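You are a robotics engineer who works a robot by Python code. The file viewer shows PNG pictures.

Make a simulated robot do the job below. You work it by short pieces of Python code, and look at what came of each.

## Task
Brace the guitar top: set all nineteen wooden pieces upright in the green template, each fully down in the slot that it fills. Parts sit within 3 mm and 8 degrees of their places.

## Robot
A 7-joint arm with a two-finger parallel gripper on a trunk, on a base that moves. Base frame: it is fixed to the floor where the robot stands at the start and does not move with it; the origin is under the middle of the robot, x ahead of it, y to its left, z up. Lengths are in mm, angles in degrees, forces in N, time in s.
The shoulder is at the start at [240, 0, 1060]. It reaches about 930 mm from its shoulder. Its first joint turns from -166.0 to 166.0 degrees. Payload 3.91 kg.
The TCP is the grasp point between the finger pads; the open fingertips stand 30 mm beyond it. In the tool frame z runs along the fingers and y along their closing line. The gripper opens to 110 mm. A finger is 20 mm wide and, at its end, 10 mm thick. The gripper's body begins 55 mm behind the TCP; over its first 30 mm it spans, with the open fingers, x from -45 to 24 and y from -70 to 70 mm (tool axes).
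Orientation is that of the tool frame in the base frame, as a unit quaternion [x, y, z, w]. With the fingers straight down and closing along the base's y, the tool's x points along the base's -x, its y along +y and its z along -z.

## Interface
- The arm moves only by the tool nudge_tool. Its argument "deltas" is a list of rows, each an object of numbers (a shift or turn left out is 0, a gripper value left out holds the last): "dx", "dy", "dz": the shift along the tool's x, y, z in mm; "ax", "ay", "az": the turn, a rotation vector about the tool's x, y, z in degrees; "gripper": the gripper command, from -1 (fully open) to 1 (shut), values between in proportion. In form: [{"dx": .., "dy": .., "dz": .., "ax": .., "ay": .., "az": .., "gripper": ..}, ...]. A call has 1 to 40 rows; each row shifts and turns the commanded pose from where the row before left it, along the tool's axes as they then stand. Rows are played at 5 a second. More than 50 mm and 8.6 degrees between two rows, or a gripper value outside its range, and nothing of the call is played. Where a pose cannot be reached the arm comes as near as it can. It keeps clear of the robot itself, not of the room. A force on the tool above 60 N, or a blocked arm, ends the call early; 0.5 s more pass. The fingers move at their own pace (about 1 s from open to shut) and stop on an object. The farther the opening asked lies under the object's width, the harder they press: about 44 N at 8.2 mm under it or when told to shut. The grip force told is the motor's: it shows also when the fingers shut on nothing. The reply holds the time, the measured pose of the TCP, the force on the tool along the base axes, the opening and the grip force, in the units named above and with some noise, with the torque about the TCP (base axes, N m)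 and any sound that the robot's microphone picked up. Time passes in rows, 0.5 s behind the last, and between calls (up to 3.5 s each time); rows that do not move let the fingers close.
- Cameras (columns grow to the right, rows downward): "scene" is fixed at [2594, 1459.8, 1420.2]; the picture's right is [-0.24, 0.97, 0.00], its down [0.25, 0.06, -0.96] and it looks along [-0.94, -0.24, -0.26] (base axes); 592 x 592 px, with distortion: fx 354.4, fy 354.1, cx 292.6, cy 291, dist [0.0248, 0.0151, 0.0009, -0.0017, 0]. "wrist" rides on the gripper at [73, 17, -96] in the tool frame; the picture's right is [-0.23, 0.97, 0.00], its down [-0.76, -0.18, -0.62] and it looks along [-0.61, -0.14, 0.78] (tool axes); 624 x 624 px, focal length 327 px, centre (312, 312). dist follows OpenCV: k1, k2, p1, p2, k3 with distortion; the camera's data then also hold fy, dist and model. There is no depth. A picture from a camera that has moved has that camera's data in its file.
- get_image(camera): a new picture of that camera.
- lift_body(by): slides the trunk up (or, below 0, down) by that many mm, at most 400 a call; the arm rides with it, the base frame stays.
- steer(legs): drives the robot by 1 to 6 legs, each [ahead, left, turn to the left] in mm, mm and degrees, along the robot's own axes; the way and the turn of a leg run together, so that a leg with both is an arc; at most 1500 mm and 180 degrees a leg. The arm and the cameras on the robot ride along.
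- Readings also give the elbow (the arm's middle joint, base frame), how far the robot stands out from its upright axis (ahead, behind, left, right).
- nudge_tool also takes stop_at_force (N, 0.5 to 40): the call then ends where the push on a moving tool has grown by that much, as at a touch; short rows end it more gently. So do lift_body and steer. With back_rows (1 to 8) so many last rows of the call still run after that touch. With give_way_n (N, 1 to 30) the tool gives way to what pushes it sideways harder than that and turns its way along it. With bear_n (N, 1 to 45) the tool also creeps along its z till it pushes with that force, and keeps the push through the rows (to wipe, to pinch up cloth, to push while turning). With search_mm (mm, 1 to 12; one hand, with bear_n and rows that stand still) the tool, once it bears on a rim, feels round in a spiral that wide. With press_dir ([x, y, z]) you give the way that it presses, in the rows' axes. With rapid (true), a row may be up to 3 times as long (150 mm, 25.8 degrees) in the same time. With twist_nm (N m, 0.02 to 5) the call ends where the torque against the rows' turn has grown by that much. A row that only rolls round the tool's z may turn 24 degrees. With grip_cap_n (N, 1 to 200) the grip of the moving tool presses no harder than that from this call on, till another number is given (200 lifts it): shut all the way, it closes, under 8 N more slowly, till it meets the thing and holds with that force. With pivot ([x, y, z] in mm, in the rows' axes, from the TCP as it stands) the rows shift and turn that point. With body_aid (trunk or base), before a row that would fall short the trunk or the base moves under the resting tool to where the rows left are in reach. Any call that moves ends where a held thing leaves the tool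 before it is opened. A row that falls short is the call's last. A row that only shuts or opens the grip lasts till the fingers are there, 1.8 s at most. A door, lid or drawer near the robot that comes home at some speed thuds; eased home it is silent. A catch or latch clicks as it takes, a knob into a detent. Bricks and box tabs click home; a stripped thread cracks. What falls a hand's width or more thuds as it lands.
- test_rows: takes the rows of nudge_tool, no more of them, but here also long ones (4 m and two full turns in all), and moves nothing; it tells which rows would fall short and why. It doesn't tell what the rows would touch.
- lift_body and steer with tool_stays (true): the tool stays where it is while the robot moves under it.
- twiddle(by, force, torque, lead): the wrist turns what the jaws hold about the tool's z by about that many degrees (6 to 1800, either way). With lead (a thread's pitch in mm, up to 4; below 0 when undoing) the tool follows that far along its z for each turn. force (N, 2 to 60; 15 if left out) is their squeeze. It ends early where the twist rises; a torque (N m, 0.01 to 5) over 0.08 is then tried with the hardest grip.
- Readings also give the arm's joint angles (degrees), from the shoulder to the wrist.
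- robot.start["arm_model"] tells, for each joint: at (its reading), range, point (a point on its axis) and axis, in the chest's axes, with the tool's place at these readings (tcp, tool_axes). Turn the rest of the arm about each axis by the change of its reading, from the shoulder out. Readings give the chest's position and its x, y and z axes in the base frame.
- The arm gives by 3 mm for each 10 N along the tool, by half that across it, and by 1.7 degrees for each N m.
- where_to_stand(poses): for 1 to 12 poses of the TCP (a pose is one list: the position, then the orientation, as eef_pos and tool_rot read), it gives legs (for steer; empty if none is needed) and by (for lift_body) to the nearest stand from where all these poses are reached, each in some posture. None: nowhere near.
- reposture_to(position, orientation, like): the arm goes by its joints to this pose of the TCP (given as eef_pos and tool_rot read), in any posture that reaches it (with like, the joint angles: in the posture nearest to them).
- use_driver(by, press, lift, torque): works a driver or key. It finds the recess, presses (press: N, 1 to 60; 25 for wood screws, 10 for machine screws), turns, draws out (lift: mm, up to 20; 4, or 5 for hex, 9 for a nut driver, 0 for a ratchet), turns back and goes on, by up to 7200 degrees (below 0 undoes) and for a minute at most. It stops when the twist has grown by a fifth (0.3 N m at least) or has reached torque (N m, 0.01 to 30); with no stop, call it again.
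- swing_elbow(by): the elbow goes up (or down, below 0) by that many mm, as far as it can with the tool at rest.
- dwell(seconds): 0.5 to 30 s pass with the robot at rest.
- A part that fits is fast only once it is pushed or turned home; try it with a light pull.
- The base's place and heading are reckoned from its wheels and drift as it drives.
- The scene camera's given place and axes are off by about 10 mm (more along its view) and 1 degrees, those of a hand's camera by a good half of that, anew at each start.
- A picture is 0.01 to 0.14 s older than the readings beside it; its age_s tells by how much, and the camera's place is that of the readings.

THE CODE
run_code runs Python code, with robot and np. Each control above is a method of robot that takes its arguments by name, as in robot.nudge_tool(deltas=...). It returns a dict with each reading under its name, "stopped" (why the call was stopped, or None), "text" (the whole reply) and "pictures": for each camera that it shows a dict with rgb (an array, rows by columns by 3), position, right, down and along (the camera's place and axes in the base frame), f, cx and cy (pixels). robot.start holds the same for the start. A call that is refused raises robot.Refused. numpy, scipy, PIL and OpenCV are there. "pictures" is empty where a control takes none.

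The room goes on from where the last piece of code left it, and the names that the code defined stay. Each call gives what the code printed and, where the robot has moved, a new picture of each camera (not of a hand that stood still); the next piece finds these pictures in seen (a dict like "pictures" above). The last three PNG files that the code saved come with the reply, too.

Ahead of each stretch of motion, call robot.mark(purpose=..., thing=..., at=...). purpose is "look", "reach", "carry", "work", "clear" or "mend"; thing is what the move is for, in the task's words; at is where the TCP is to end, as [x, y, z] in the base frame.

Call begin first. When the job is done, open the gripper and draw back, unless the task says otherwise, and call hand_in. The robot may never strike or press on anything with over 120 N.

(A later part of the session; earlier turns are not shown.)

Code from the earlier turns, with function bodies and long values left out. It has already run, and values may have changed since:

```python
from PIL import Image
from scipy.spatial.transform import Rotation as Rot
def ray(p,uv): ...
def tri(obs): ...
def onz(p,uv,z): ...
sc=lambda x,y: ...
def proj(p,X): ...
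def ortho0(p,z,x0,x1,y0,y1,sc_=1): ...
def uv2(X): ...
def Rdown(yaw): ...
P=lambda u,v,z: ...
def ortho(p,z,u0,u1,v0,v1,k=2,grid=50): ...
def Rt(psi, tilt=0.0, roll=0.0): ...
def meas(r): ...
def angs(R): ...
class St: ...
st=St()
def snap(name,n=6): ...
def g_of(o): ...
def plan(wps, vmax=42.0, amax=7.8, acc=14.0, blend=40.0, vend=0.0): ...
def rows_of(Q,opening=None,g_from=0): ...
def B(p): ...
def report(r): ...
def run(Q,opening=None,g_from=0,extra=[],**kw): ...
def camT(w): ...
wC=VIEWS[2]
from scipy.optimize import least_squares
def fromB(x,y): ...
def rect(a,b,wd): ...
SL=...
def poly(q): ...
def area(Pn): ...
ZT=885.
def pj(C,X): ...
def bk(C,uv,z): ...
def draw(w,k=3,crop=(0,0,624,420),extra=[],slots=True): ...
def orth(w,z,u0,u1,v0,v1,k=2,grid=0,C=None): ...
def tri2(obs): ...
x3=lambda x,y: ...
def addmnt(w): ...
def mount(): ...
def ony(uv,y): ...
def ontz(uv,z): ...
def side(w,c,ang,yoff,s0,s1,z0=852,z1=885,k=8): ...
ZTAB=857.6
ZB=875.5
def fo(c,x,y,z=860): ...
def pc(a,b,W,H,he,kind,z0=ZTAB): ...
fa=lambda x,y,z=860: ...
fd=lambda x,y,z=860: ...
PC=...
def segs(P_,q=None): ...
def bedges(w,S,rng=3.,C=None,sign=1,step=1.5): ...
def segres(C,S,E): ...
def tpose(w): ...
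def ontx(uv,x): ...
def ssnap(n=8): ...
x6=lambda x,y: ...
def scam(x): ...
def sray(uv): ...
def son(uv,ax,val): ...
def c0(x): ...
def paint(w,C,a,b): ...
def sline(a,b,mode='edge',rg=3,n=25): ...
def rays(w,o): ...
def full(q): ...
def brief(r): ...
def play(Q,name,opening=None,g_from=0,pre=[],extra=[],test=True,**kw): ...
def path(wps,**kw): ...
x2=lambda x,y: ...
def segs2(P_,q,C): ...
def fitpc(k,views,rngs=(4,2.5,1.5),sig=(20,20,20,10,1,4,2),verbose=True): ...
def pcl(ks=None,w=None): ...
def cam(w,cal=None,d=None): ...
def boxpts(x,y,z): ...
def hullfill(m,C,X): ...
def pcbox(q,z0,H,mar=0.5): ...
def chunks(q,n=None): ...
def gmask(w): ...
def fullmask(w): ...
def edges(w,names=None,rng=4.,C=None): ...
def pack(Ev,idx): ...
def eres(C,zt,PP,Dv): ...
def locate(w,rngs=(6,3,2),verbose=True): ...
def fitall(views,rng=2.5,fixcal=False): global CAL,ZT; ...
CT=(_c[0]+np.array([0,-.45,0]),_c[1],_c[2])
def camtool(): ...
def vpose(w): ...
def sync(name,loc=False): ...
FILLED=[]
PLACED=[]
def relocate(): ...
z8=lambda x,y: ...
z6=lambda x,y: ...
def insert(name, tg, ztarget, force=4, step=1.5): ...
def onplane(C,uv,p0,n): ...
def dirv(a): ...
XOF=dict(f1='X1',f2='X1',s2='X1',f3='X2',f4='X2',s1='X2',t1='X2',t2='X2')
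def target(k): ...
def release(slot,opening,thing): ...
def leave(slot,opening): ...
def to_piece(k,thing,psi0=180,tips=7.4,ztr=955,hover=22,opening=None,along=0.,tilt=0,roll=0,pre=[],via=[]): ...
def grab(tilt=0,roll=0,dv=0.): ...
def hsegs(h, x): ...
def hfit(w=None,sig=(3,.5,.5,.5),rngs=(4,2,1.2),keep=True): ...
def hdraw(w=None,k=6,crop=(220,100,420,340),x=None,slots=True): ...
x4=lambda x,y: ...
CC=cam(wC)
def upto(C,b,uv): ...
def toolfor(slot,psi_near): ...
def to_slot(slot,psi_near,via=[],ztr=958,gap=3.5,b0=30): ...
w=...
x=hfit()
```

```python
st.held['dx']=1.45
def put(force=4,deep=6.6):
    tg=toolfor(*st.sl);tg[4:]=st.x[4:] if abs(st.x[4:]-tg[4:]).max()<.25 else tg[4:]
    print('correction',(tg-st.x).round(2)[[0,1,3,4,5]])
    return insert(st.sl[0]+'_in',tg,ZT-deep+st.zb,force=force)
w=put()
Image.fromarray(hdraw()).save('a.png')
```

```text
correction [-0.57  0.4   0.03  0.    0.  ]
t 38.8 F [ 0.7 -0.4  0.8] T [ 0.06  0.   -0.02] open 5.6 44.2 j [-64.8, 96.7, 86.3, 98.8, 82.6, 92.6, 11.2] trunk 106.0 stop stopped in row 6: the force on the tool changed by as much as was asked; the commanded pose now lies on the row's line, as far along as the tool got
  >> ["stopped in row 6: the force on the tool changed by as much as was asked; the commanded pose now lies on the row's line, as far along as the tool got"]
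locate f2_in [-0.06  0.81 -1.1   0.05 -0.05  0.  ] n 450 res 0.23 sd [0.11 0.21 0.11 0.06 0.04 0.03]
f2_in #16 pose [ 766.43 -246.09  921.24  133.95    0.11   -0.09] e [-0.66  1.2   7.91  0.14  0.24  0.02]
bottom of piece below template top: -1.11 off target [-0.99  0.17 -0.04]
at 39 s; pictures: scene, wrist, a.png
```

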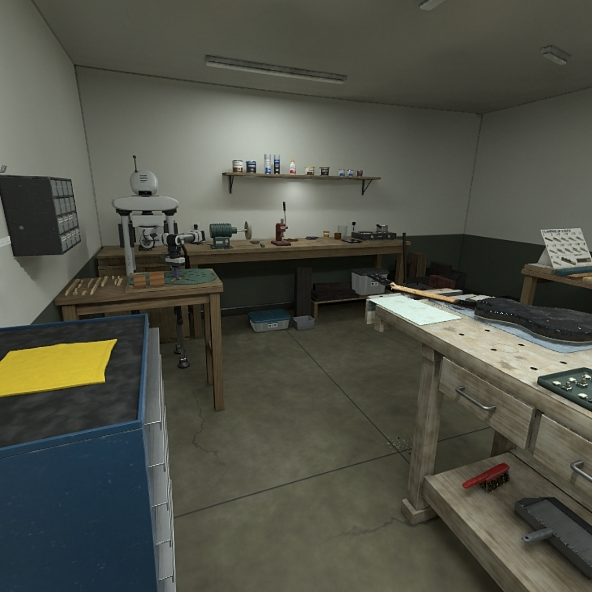

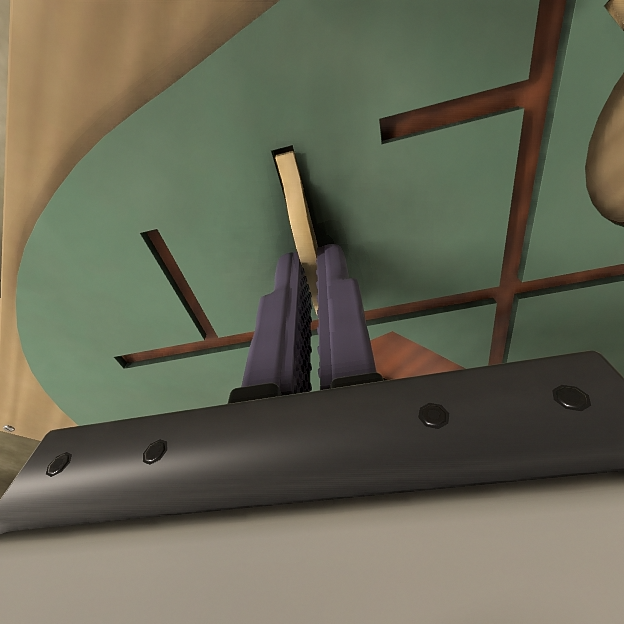

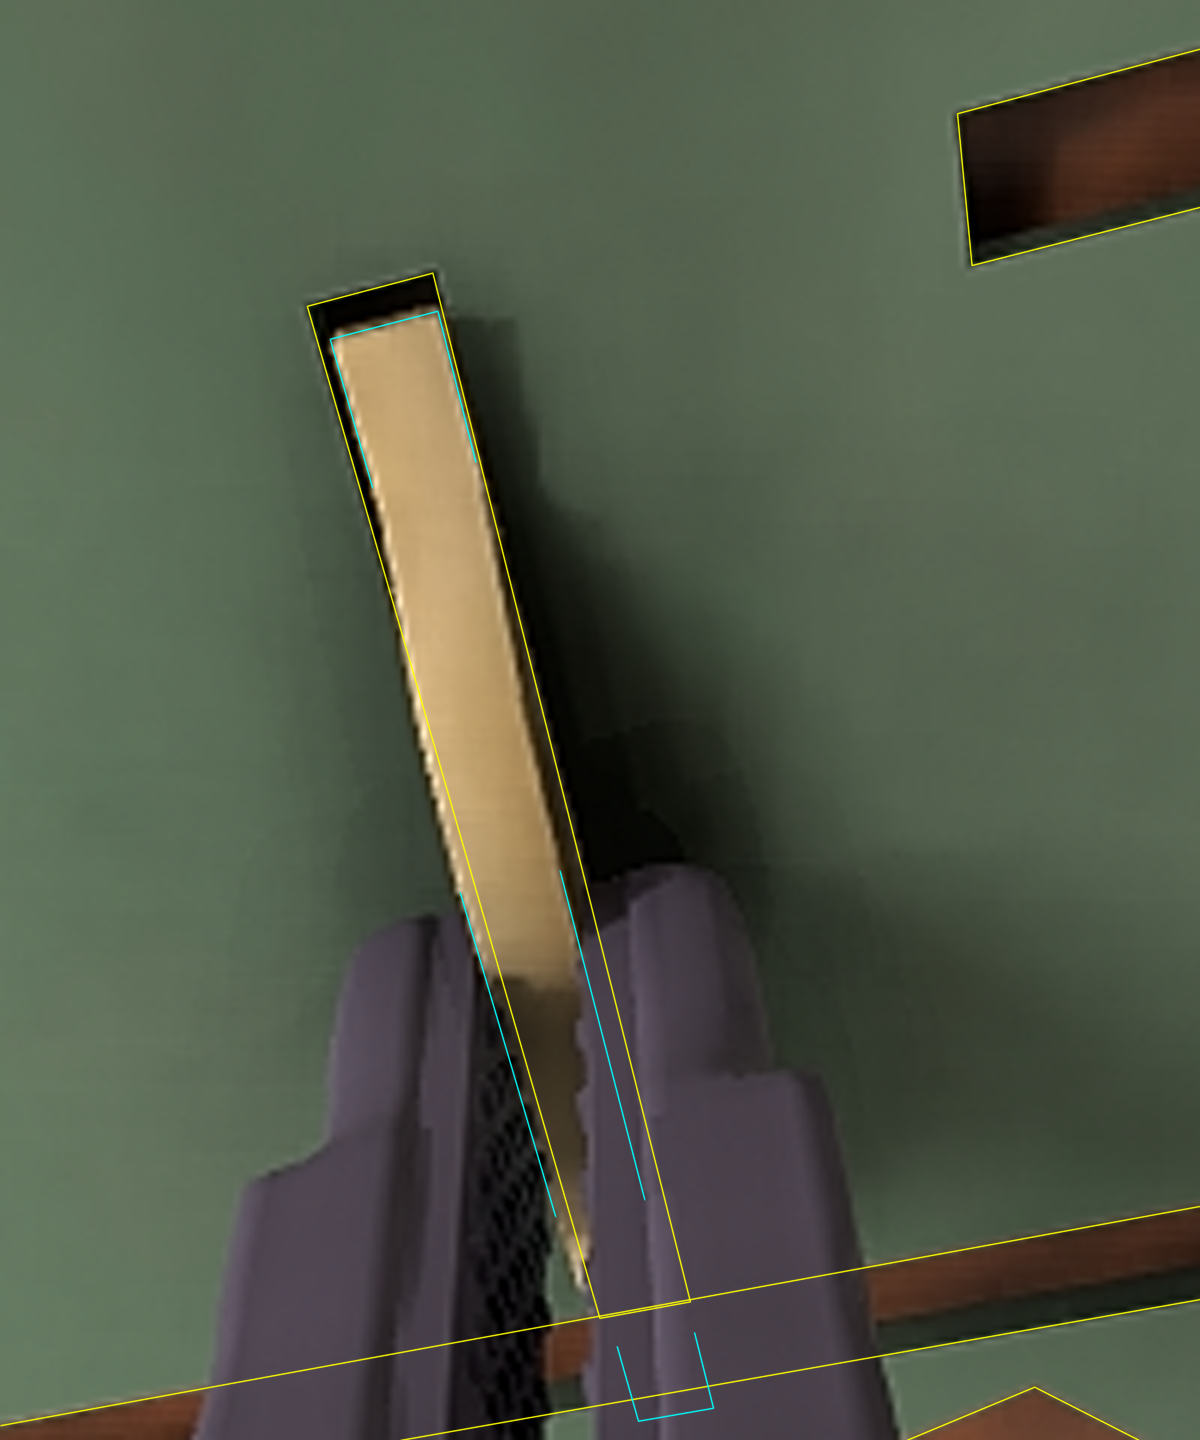

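```python
w=put()
Image.fromarray(hdraw()).save('a.png')
```

```text
correction [ 0.99 -0.17  0.04  0.    0.  ]
t 40.9 F [-0.5 -0.1  1.3] T [0.01 0.04 0.01] open 5.6 44.1 j [-64.6, 96.5, 86.8, 98.8, 83.1, 92.2, 11.2] trunk 106.0 stop stopped in row 7: the force on the tool changed by as much as was asked; the commanded pose now lies on the row's line, as far along as the tool got
  >> ["stopped in row 7: the force on the tool changed by as much as was asked; the commanded pose now lies on the row's line, as far along as the tool got"]
locate f2_in [-0.84  0.66 -1.07  0.16 -0.06 -0.03] n 436 res 0.22 sd [0.11 0.21 0.11 0.07 0.04 0.04]
f2_in #17 pose [ 767.07 -246.58  916.13  133.92   -0.     -0.03] e [-1.01  0.88  3.12  0.07  0.13  0.07]
bottom of piece below template top: 3.99 off target [-0.35 -0.32 -0.07]
at 41 s; pictures: scene, wrist, a.png
```

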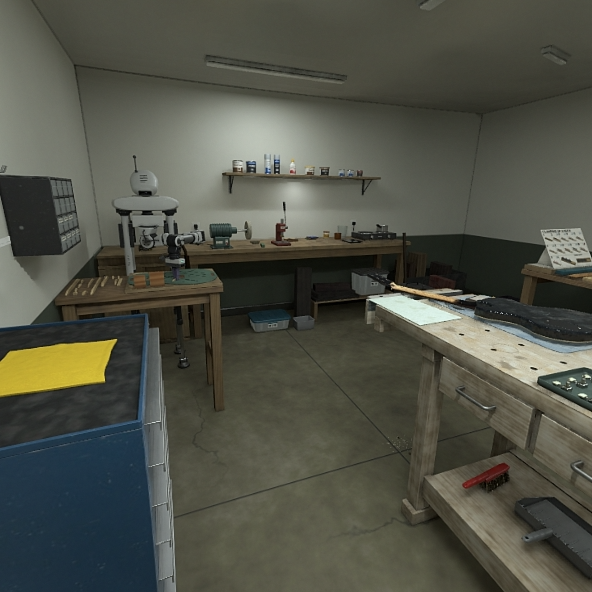

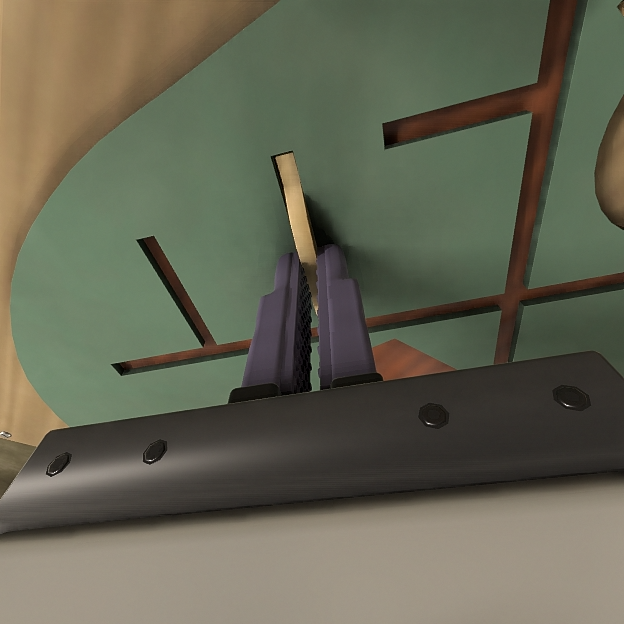

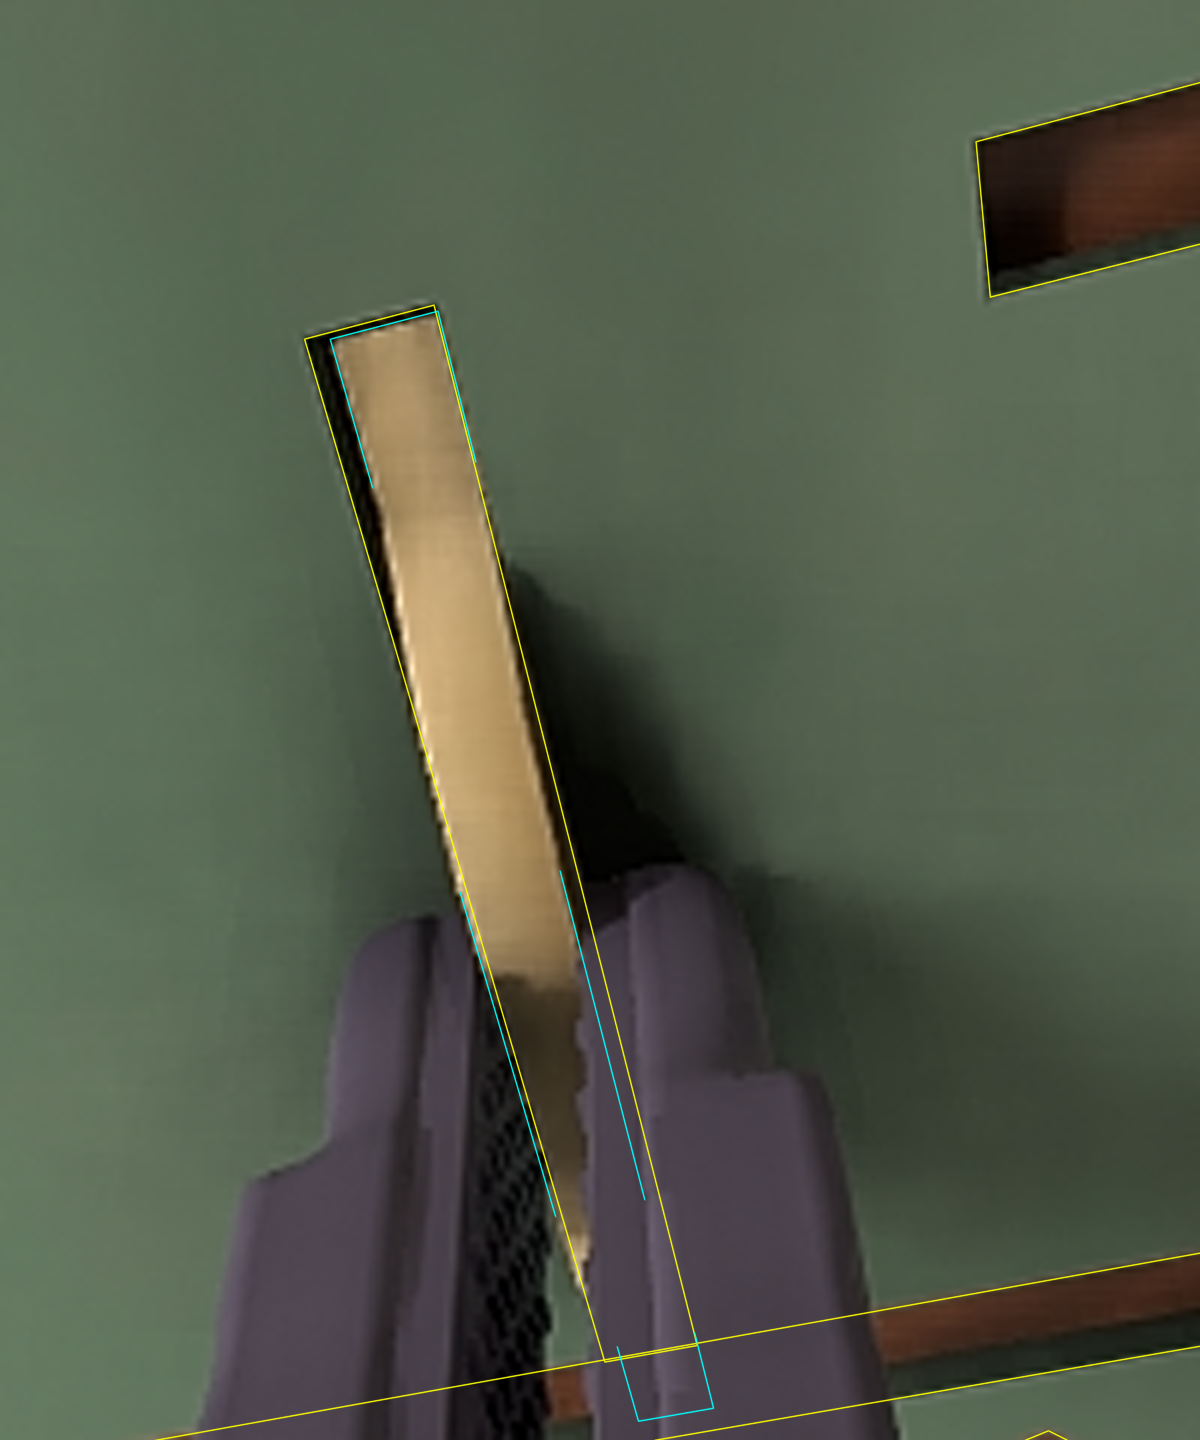

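```python
EN=np.array([-.85,1.1,.6,.03,.08,.05])  # the arm's usual offset in slow moves
def path(wps,slow=0,**kw):
    W=[full(q)-EN for q in wps]
    if not slow: return plan(W,**kw)
    end=W[-1].copy();W[-1]=end+[0,0,2.*slow,0,0,0]
    return np.vstack([plan(W,vend=2,**kw)]+[end+[0,0,2.*(slow-1-i),0,0,0] for i in range(slow)])
def letgo(opening):
    slot=st.sl[0];robot.mark(purpose='clear',thing=st.gr['thing'],at=B(st.x[:3]))
    rows=leave(slot,opening);r=robot.nudge_tool(deltas=rows);st.r=r;brief(r)
def to_piece(k,thing,psi0=180,tips=7.4,ztr=955,hover=22,opening=None,along=0.,tilt=0,roll=0,via=[],b1=25):
    q=PC[k]['q'];c=q[:2]+dirv(q[2])*along;zg=PC[k]['z0']+30+tips;psi=psi0+q[2];x=np.r_[st.p,st.a]+EN
    st.gr=dict(k=k,psi0=psi0,tips=tips,along=along,thing=thing)
    robot.mark(purpose='reach',thing=thing,at=B((c[0],c[1],zg)))
    Q=path([(x[0],x[1],ztr,*x[3:])]+via+[(c[0],c[1],ztr,psi,tilt,roll),(c[0],c[1],zg+hover,psi,tilt,roll)],blend=[22]+[60]*len(via)+[b1],acc=12)
    w=play(Q,k+'_hov',opening=opening,g_from=4)
    print(PC[k]['q'].round(2));return w
def grab(tilt=0,roll=0,dv=0.):
    G=st.gr;P_=PC[G['k']];q=P_['q'];c=q[:2]+dirv(q[2])*G['along']+dirv(q[2]+90)*dv;g=full((c[0],c[1],P_['z0']+30+G['tips'],G['psi0']+q[2],tilt,roll))
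    robot.mark(purpose='reach',thing=G['thing'],at=B(g))
    c=g-(EN*.6+st.e*.4);z0=st.p[2];n=int(np.ceil((z0-c[2])/4.8))
    Q=np.array([np.r_[c[:2],z,c[3:]] for z in np.linspace(z0,c[2],n+1)[1:]])
    w=play(Q,G['k']+'_grip',extra=[{},{'gripper':1}],stop_at_force=6)
    st.zb=(st.x[2]+c[2]+EN[2])/2-P_['z0'];d=Rt(*st.x[3:]).inv().apply(np.r_[q[:2]-st.x[:2],0])
    st.held=dict(k=G['k'],dx=d[0],dy=0.,dpsi=0.,L=q[3],W=q[4],H=q[5],he=q[6],zb=st.zb,kind=P_['kind']);print('zb',round(st.zb,2),'piece in tool',d.round(2))
    return w
def to_slot(slot,psi_near,via=[],ztr=958,gap=3.,b0=30):
    tg=toolfor(slot,psi_near);tg[2]+=gap-3.5;x=np.r_[st.p,st.a]+EN;st.sl=(slot,psi_near)
    robot.mark(purpose='carry',thing=st.gr['thing'],at=B((tg[0],tg[1],ZT-5+st.zb)))
    Q=path([(x[0],x[1],ztr,*x[3:])]+via+[(tg[0],tg[1],ztr,*tg[3:]),tg],blend=[b0]+[60]*len(via)+[20],acc=11,slow=3)
    rows=rows_of(Q)
    t=robot.test_rows(deltas=rows)['text']
    if 'every row is in reach' not in t: raise RuntimeError(t)
    r=robot.nudge_tool(deltas=rows);st.r=r;st.p=Q[-1][:3].copy();st.a=Q[-1][3:].copy();st.R=Rt(*st.a);brief(r)
    w=sync(slot+'_hov',loc=True);print('wanted',tg.round(2));return w
del PC['ha'],PC['fLa']
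for k,L in dict(sA=57.7,sB=57.7,t1=129.8,fSa=73.6,fSb=73.6,fLb=91.7,t2=209.5).items(): PC[k]['q'][3:]=[L,6.8,13.5,2.]
PC['fSa']['q'][:3]=[549.2,-771.3,-.2];PC['t2']['q'][:3]=[596.2,-720.8,-.85]
letgo(15)
w=to_piece('t1','shorter tone bar',tips=9.4,via=[(700,-430,955,160)])
fitpc('t1',[w],sig=(20,20,20,.2,.2,.3,.2))
Image.fromarray(draw(w,3,extra=pcl(),slots=True)).save('a.png')
```

```text
t 41.6 F [-0.2 -0.3 -0.2] T [ 0.02 -0.   -0.01] open 14.8 0.0 j [-64.6, 96.5, 86.8, 98.8, 83.0, 92.2, 11.1] trunk 106.0 stop None
  >> ['mean force: [-0.04, 0.16, 0.24]']
t 44.9 F [-0.1  0.5 -0.7] T [ 0.02 -0.03  0.  ] open 14.8 0.0 j [-31.6, 108.0, 89.7, 121.8, 74.3, 80.8, -88.2] trunk 106.0 stop None
t1_hov #18 pose [ 614.67 -586.36  918.    178.82    0.     -0.02] e [-0.64  0.35 -0.4  -0.22  0.08  0.03]
[ 614.46 -585.61   -0.93  129.8     6.8    13.5     2.  ]
t1 [ 614.71 -585.92   -0.88  129.8     6.82   13.51    2.  ] [86] 0.18
at 45 s; pictures: scene, wrist, a.png
```

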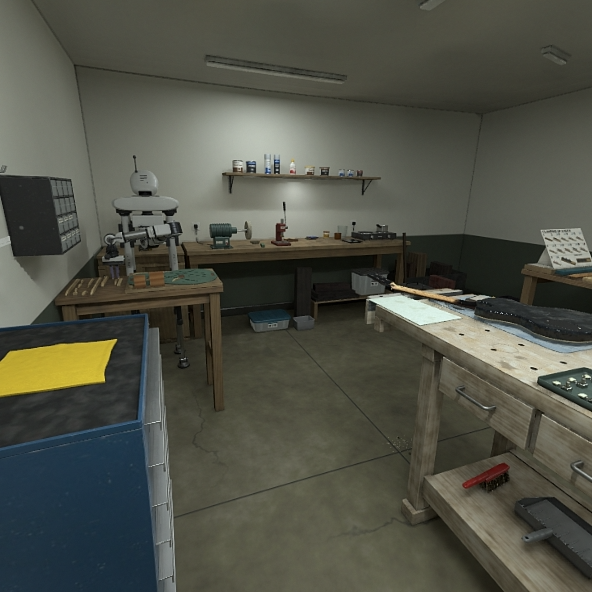

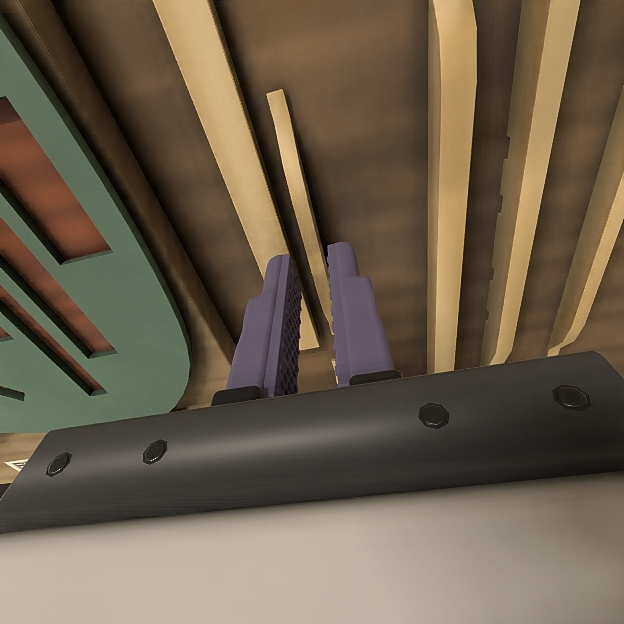

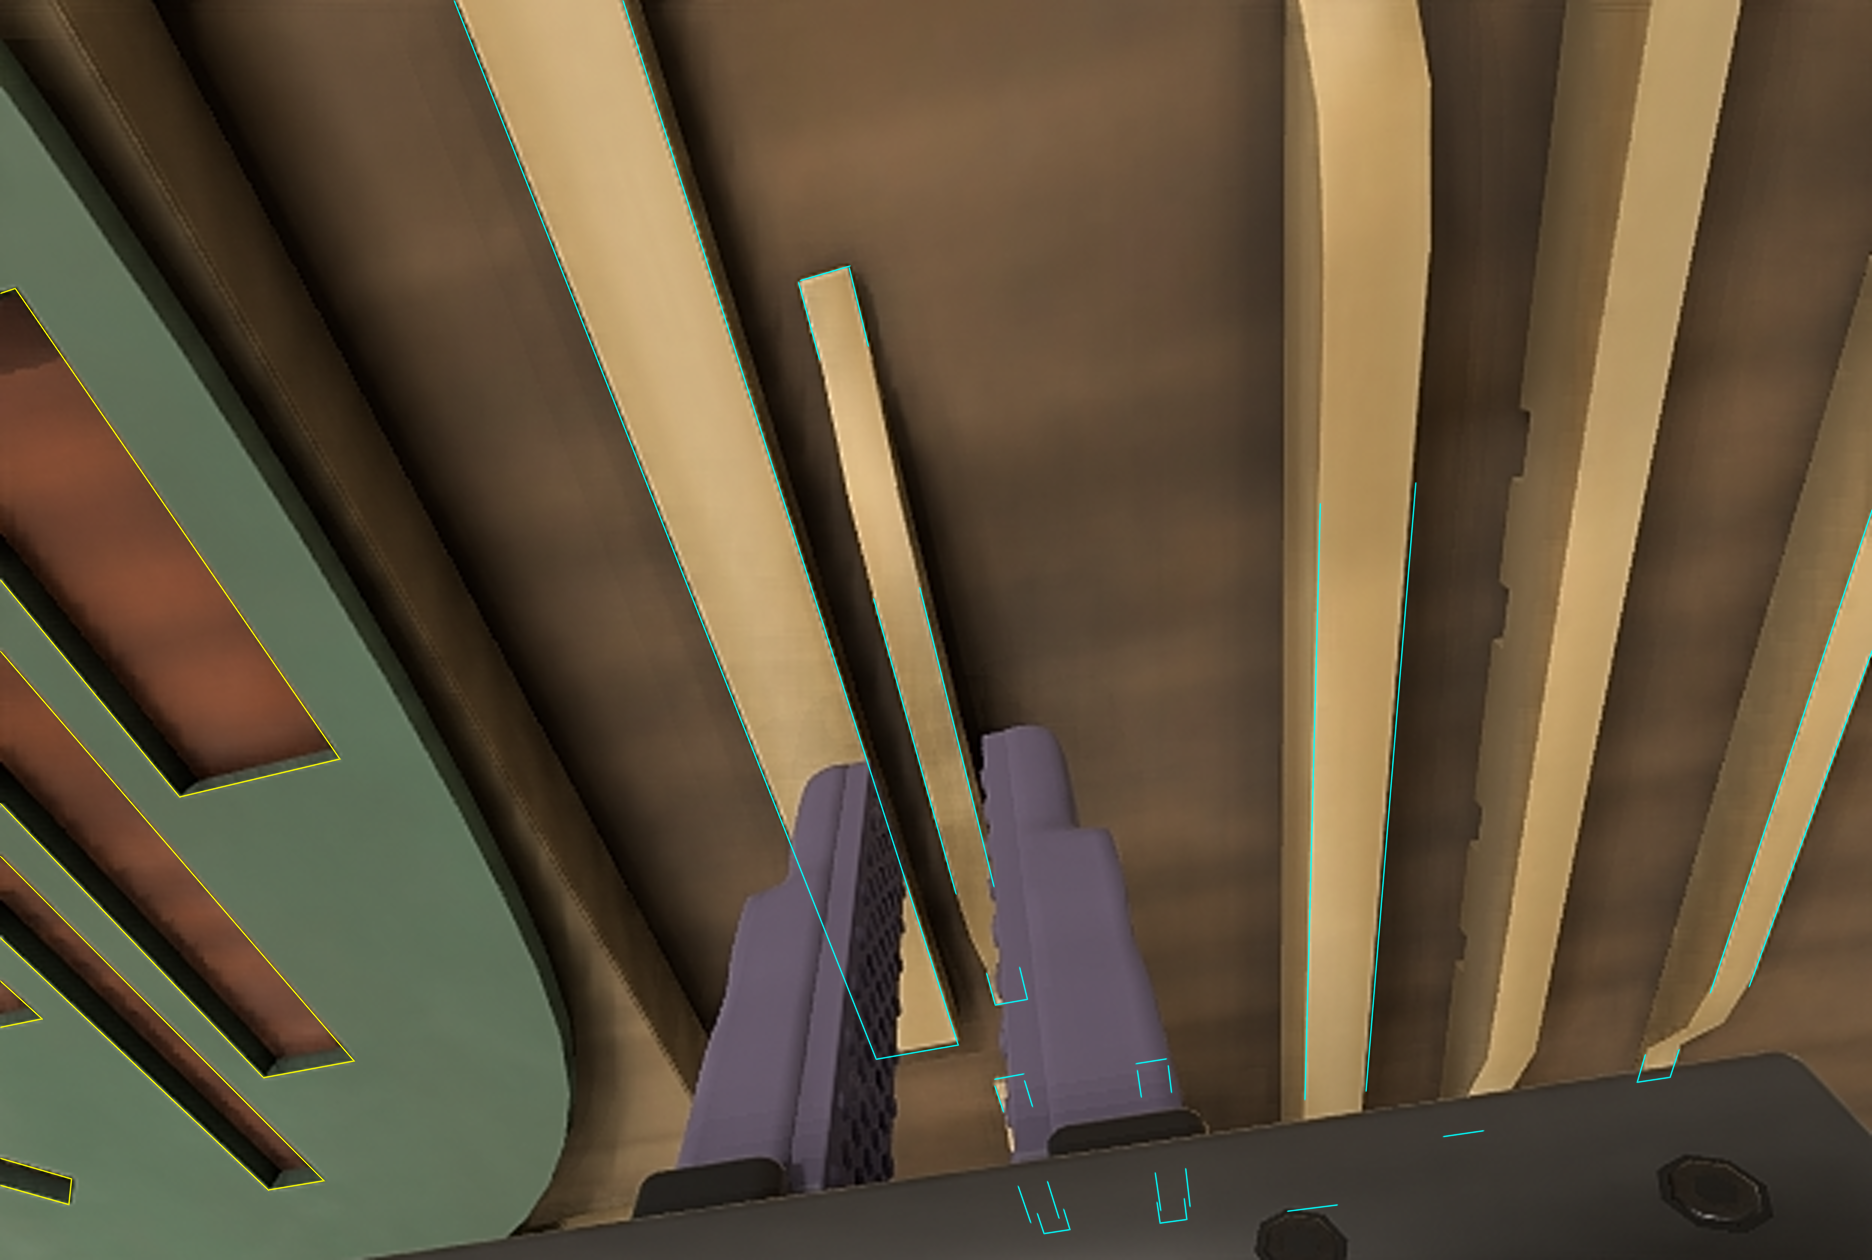

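```python
w=grab();x=hfit()
Image.fromarray(hdraw(crop=(220,60,420,300),slots=False)).save('a.png')
```

```text
t 47.0 F [0.2 1.2 2.7] T [0.06 0.03 0.04] open 5.7 43.7 j [-31.0, 106.9, 92.4, 122.2, 76.8, 79.1, -89.2] trunk 106.0 stop None
  >> ['mean force: [-0.59, 0.25, 2.62]']
t1_grip #19 pose [ 613.65 -586.76  897.27  179.27    0.12    0.05] e [-1.83 -0.05  0.47  0.08  0.2   0.1 ]
zb 39.74 piece in tool [ 1.06 -0.86  0.  ]
held [ 1.06 -0.34  0.05 39.74] [ 0 14  8  0  0 15  8] 0.17
at 47 s; pictures: scene, wrist, a.png
```

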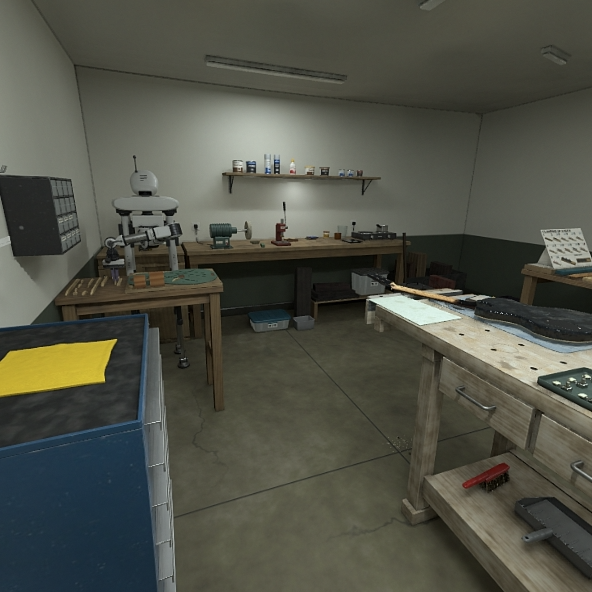

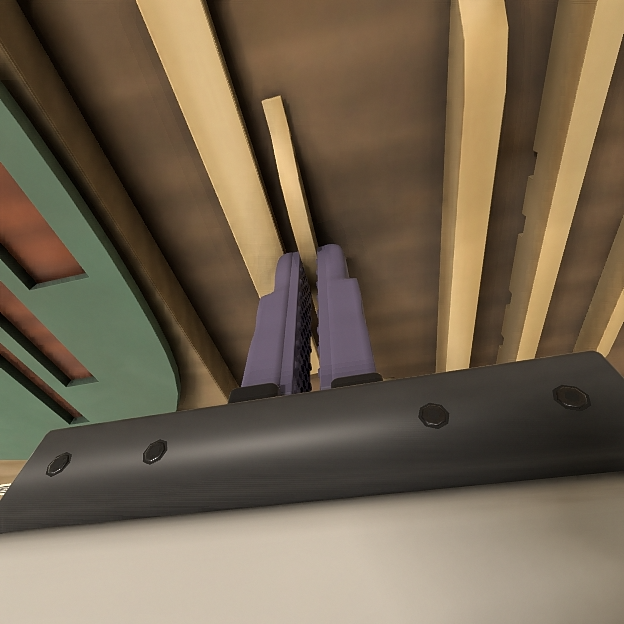

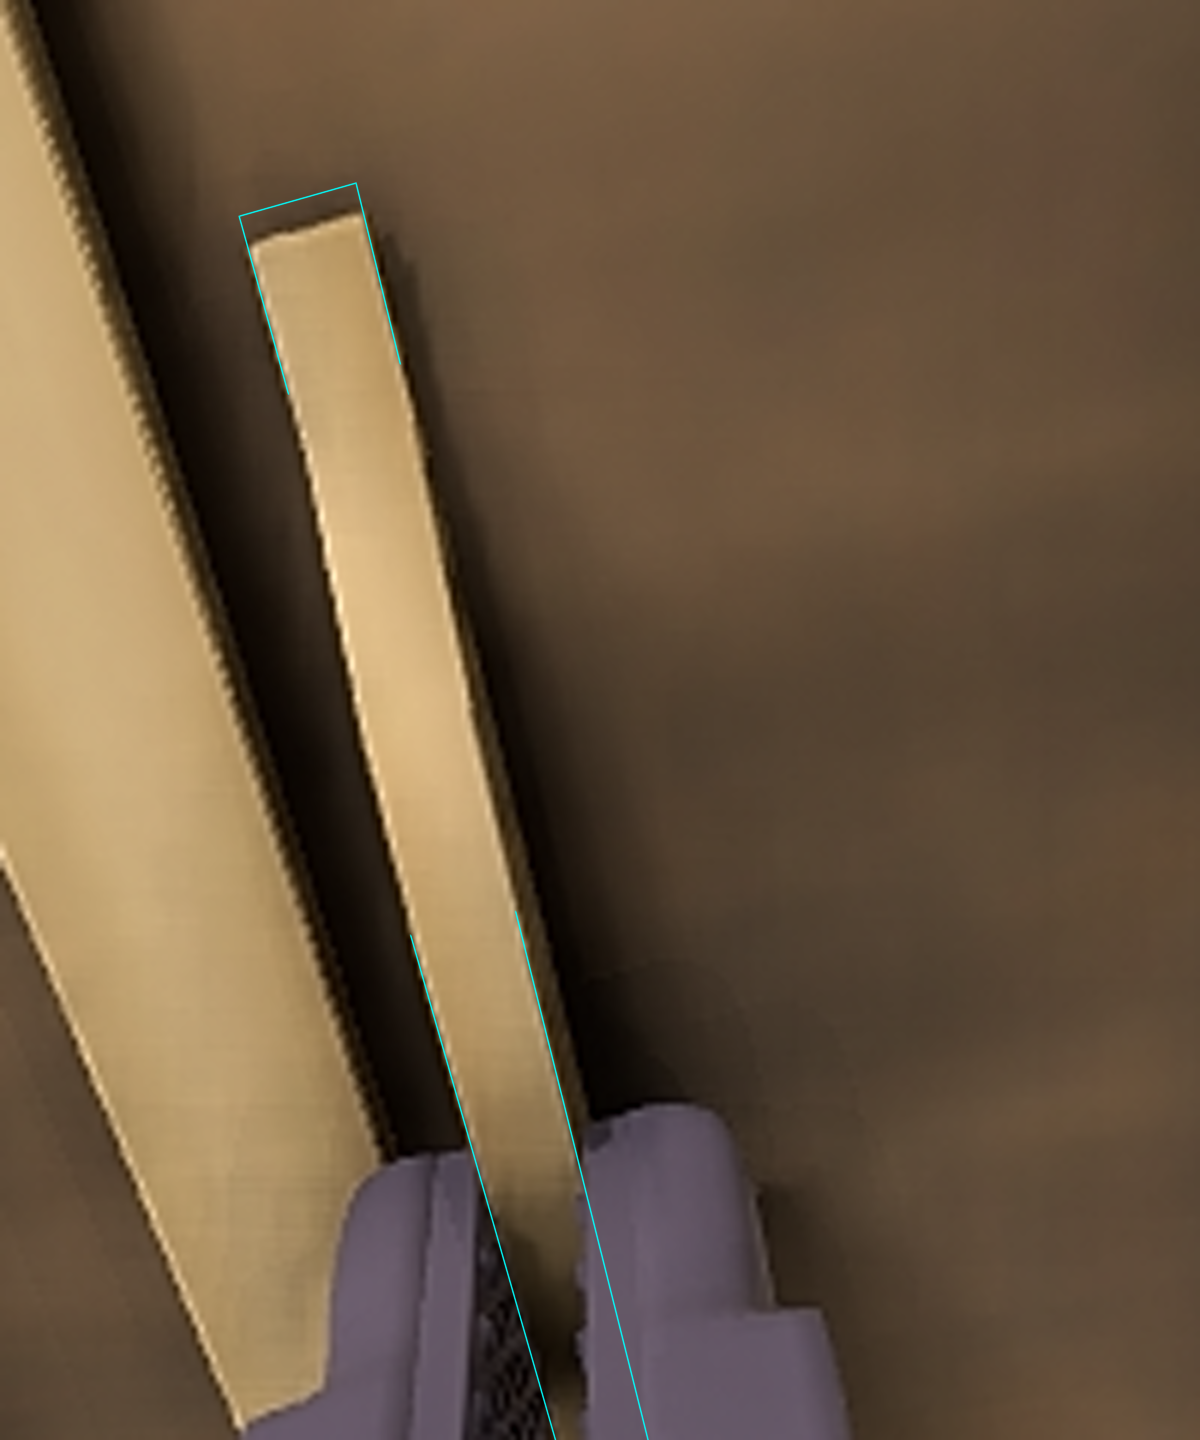

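```python
st.held['dx']=-.6;x=hfit()
locate(st.w);print(vpose(st.w).round(2))
fl=dict(PC['flat']);fl['q']=fl['q'].copy();print(fl['q'].round(2));fitpc(fl,[st.w],sig=(.1,20,20,.1,.2,.3,.2))
st.zb=st.held['zb']=(st.zb+vpose(st.w)[2]-ZTAB)/2
w=to_slot('t1',224)
x=hfit();print(toolfor(*st.sl).round(2))
Image.fromarray(hdraw(crop=(220,60,420,300))).save('a.png');Image.fromarray(draw(w,2)).save('b.png')
```

```text
held [-0.33 -0.38  0.09 39.76] [ 6 13  8  0  0 14  8] 0.15
locate t1_grip [ 1.44  0.6   0.27  0.01  0.02 -0.03] n 145 res 0.09 sd [0.27 0.25 0.38 0.07 0.07 0.07]
[ 615.06 -586.11  897.58  179.25    0.1     0.07]
[ 631.22 -564.57   -0.63  170.35   17.76    7.75    8.3 ]
 [ 631.22 -566.04   -0.5   170.35   17.81    7.77    8.3 ] [65] 0.17
t 51.3 F [ 0.4  0.4 -0.3] T [-0.01 -0.02  0.  ] open 5.7 43.9 j [-100.3, 98.0, 83.5, 118.5, 79.9, 91.6, -63.2] trunk 106.0 stop None
locate t1_hov [ 0.66  0.38  0.41 -0.11  0.06  0.01] n 372 res 0.21 sd [0.2  0.14 0.16 0.06 0.07 0.03]
t1_hov #20 pose [ 590.62 -104.83  926.23  223.96    0.13   -0.09] e [-0.32  1.38  0.92 -0.25  0.21 -0.04]
wanted [ 590.09 -105.11  925.91  224.24    0.      0.  ]
held [-0.31 -0.32  0.05 39.73] [ 6 13  9  0  0 14  8] 0.2
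[ 590.03 -105.08  926.41  224.2     0.      0.  ]
at 51 s; pictures: scene, wrist, a.png, b.png
```

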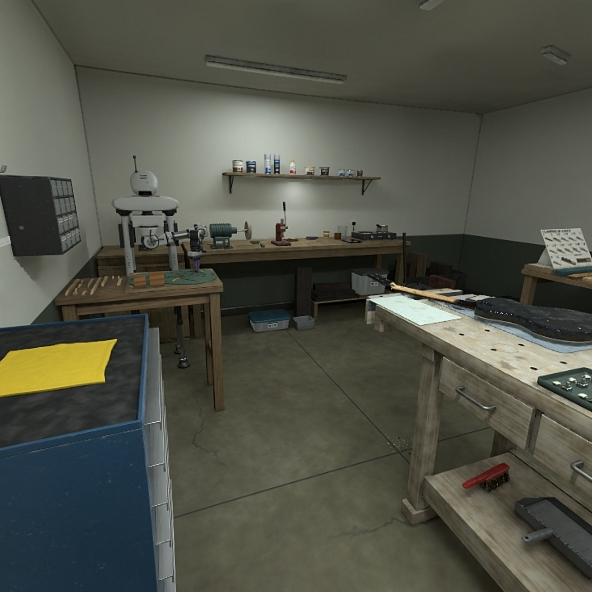

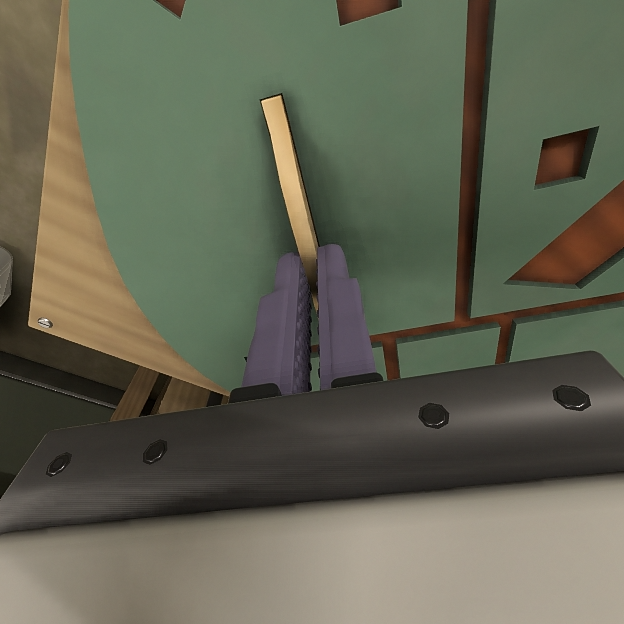

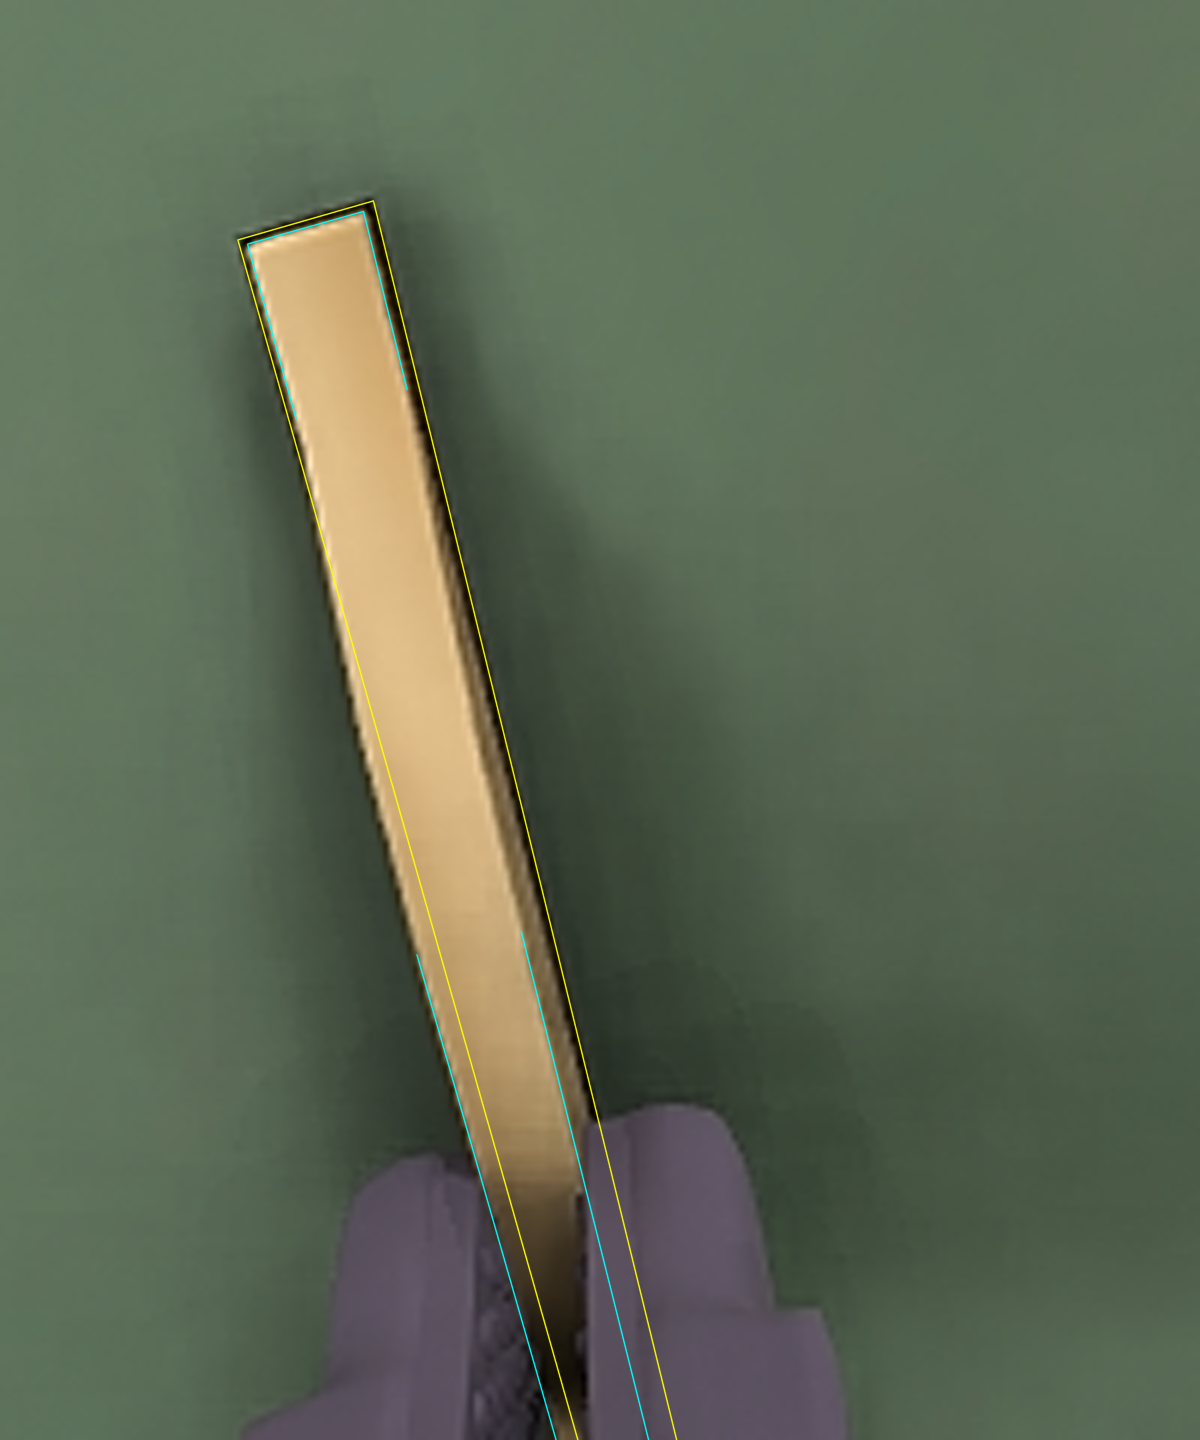

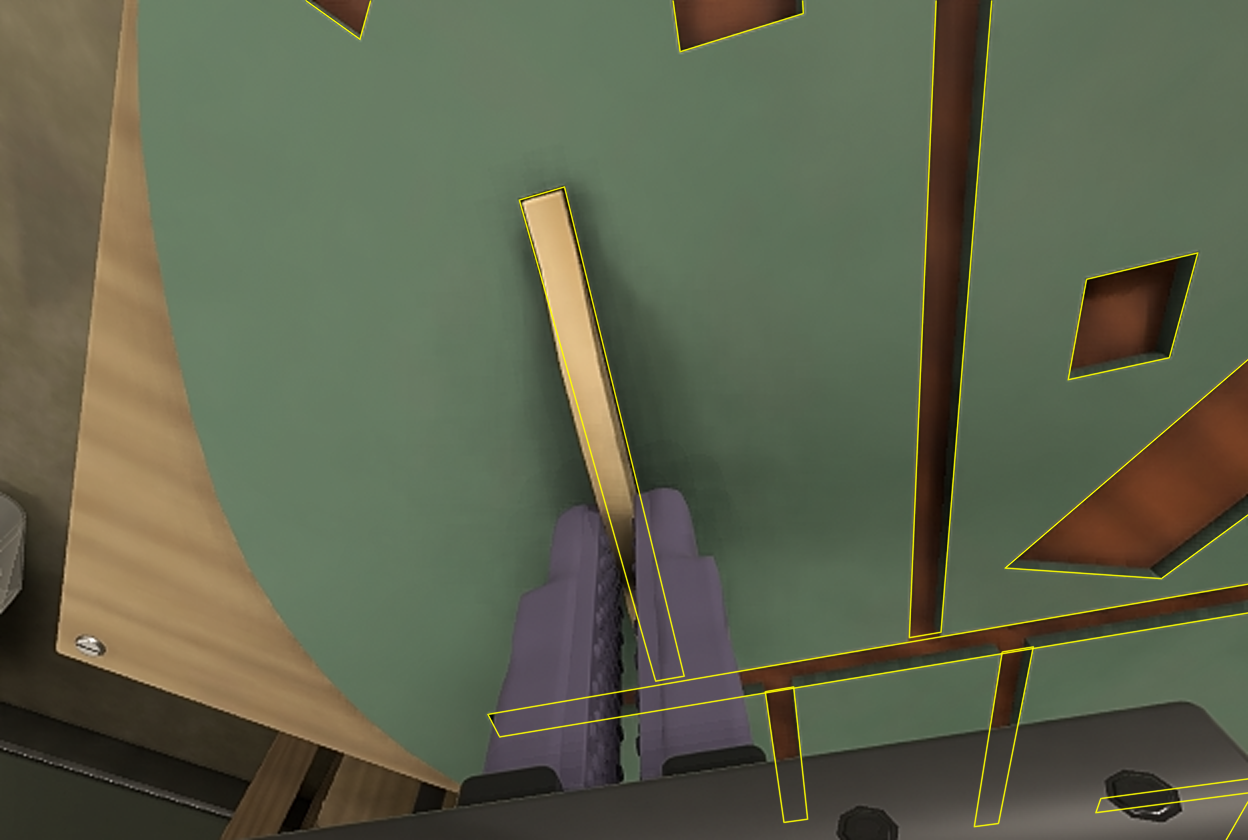

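```python
ELOG=[]
def put(force=4,deep=6.8,wt=.55,off=(0,0)):
    tg=toolfor(*st.sl);tg[:2]+=off;eh=st.e.copy();st.e=eh*wt+EN*(1-wt);st.e[2]=eh[2];tg[4:]=(st.a+st.e[3:])[1:] if st.sl[0]!='tilted' else tg[4:]
    print('hover off',(st.x-tg).round(2)[[0,1,3]])
    w=insert(st.sl[0]+'_in',tg,ZT-deep+st.zb,force=force);ELOG.append((st.sl[0],tg[:2].round(),eh[[0,1,3]].round(2),st.e[[0,1,3]].round(2)));print(ELOG[-1]);return w
w=put()
Image.fromarray(hdraw(crop=(220,60,420,300))).save('a.png')
```

```text
hover off [ 0.59  0.25 -0.24]
t 53.7 F [-0.7  0.2  0.2] T [-0.02  0.02 -0.01] open 5.7 44.0 j [-100.4, 97.6, 84.4, 118.8, 80.7, 91.1, -63.3] trunk 108.0 stop stopped in row 8: the force on the tool changed by as much as was asked; the commanded pose now lies on the row's line, as far along as the tool got
  >> ["stopped in row 8: the force on the tool changed by as much as was asked; the commanded pose now lies on the row's line, as far along as the tool got"]
locate t1_in [ 0.37  0.34  0.84 -0.02 -0.   -0.01] n 337 res 0.22 sd [0.16 0.13 0.17 0.06 0.05 0.03]
t1_in #21 pose [ 589.81 -104.72  918.52  223.96    0.01   -0.04] e [-0.77  1.62  3.33 -0.37  0.09  0.01]
bottom of piece below template top: 4.39 off target [-0.21  0.37 -0.24]
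('t1', array([ 590., -105.]), array([-0.32,  1.38, -0.25]), array([-0.77,  1.62, -0.37]))
at 54 s; pictures: scene, wrist, a.png
```

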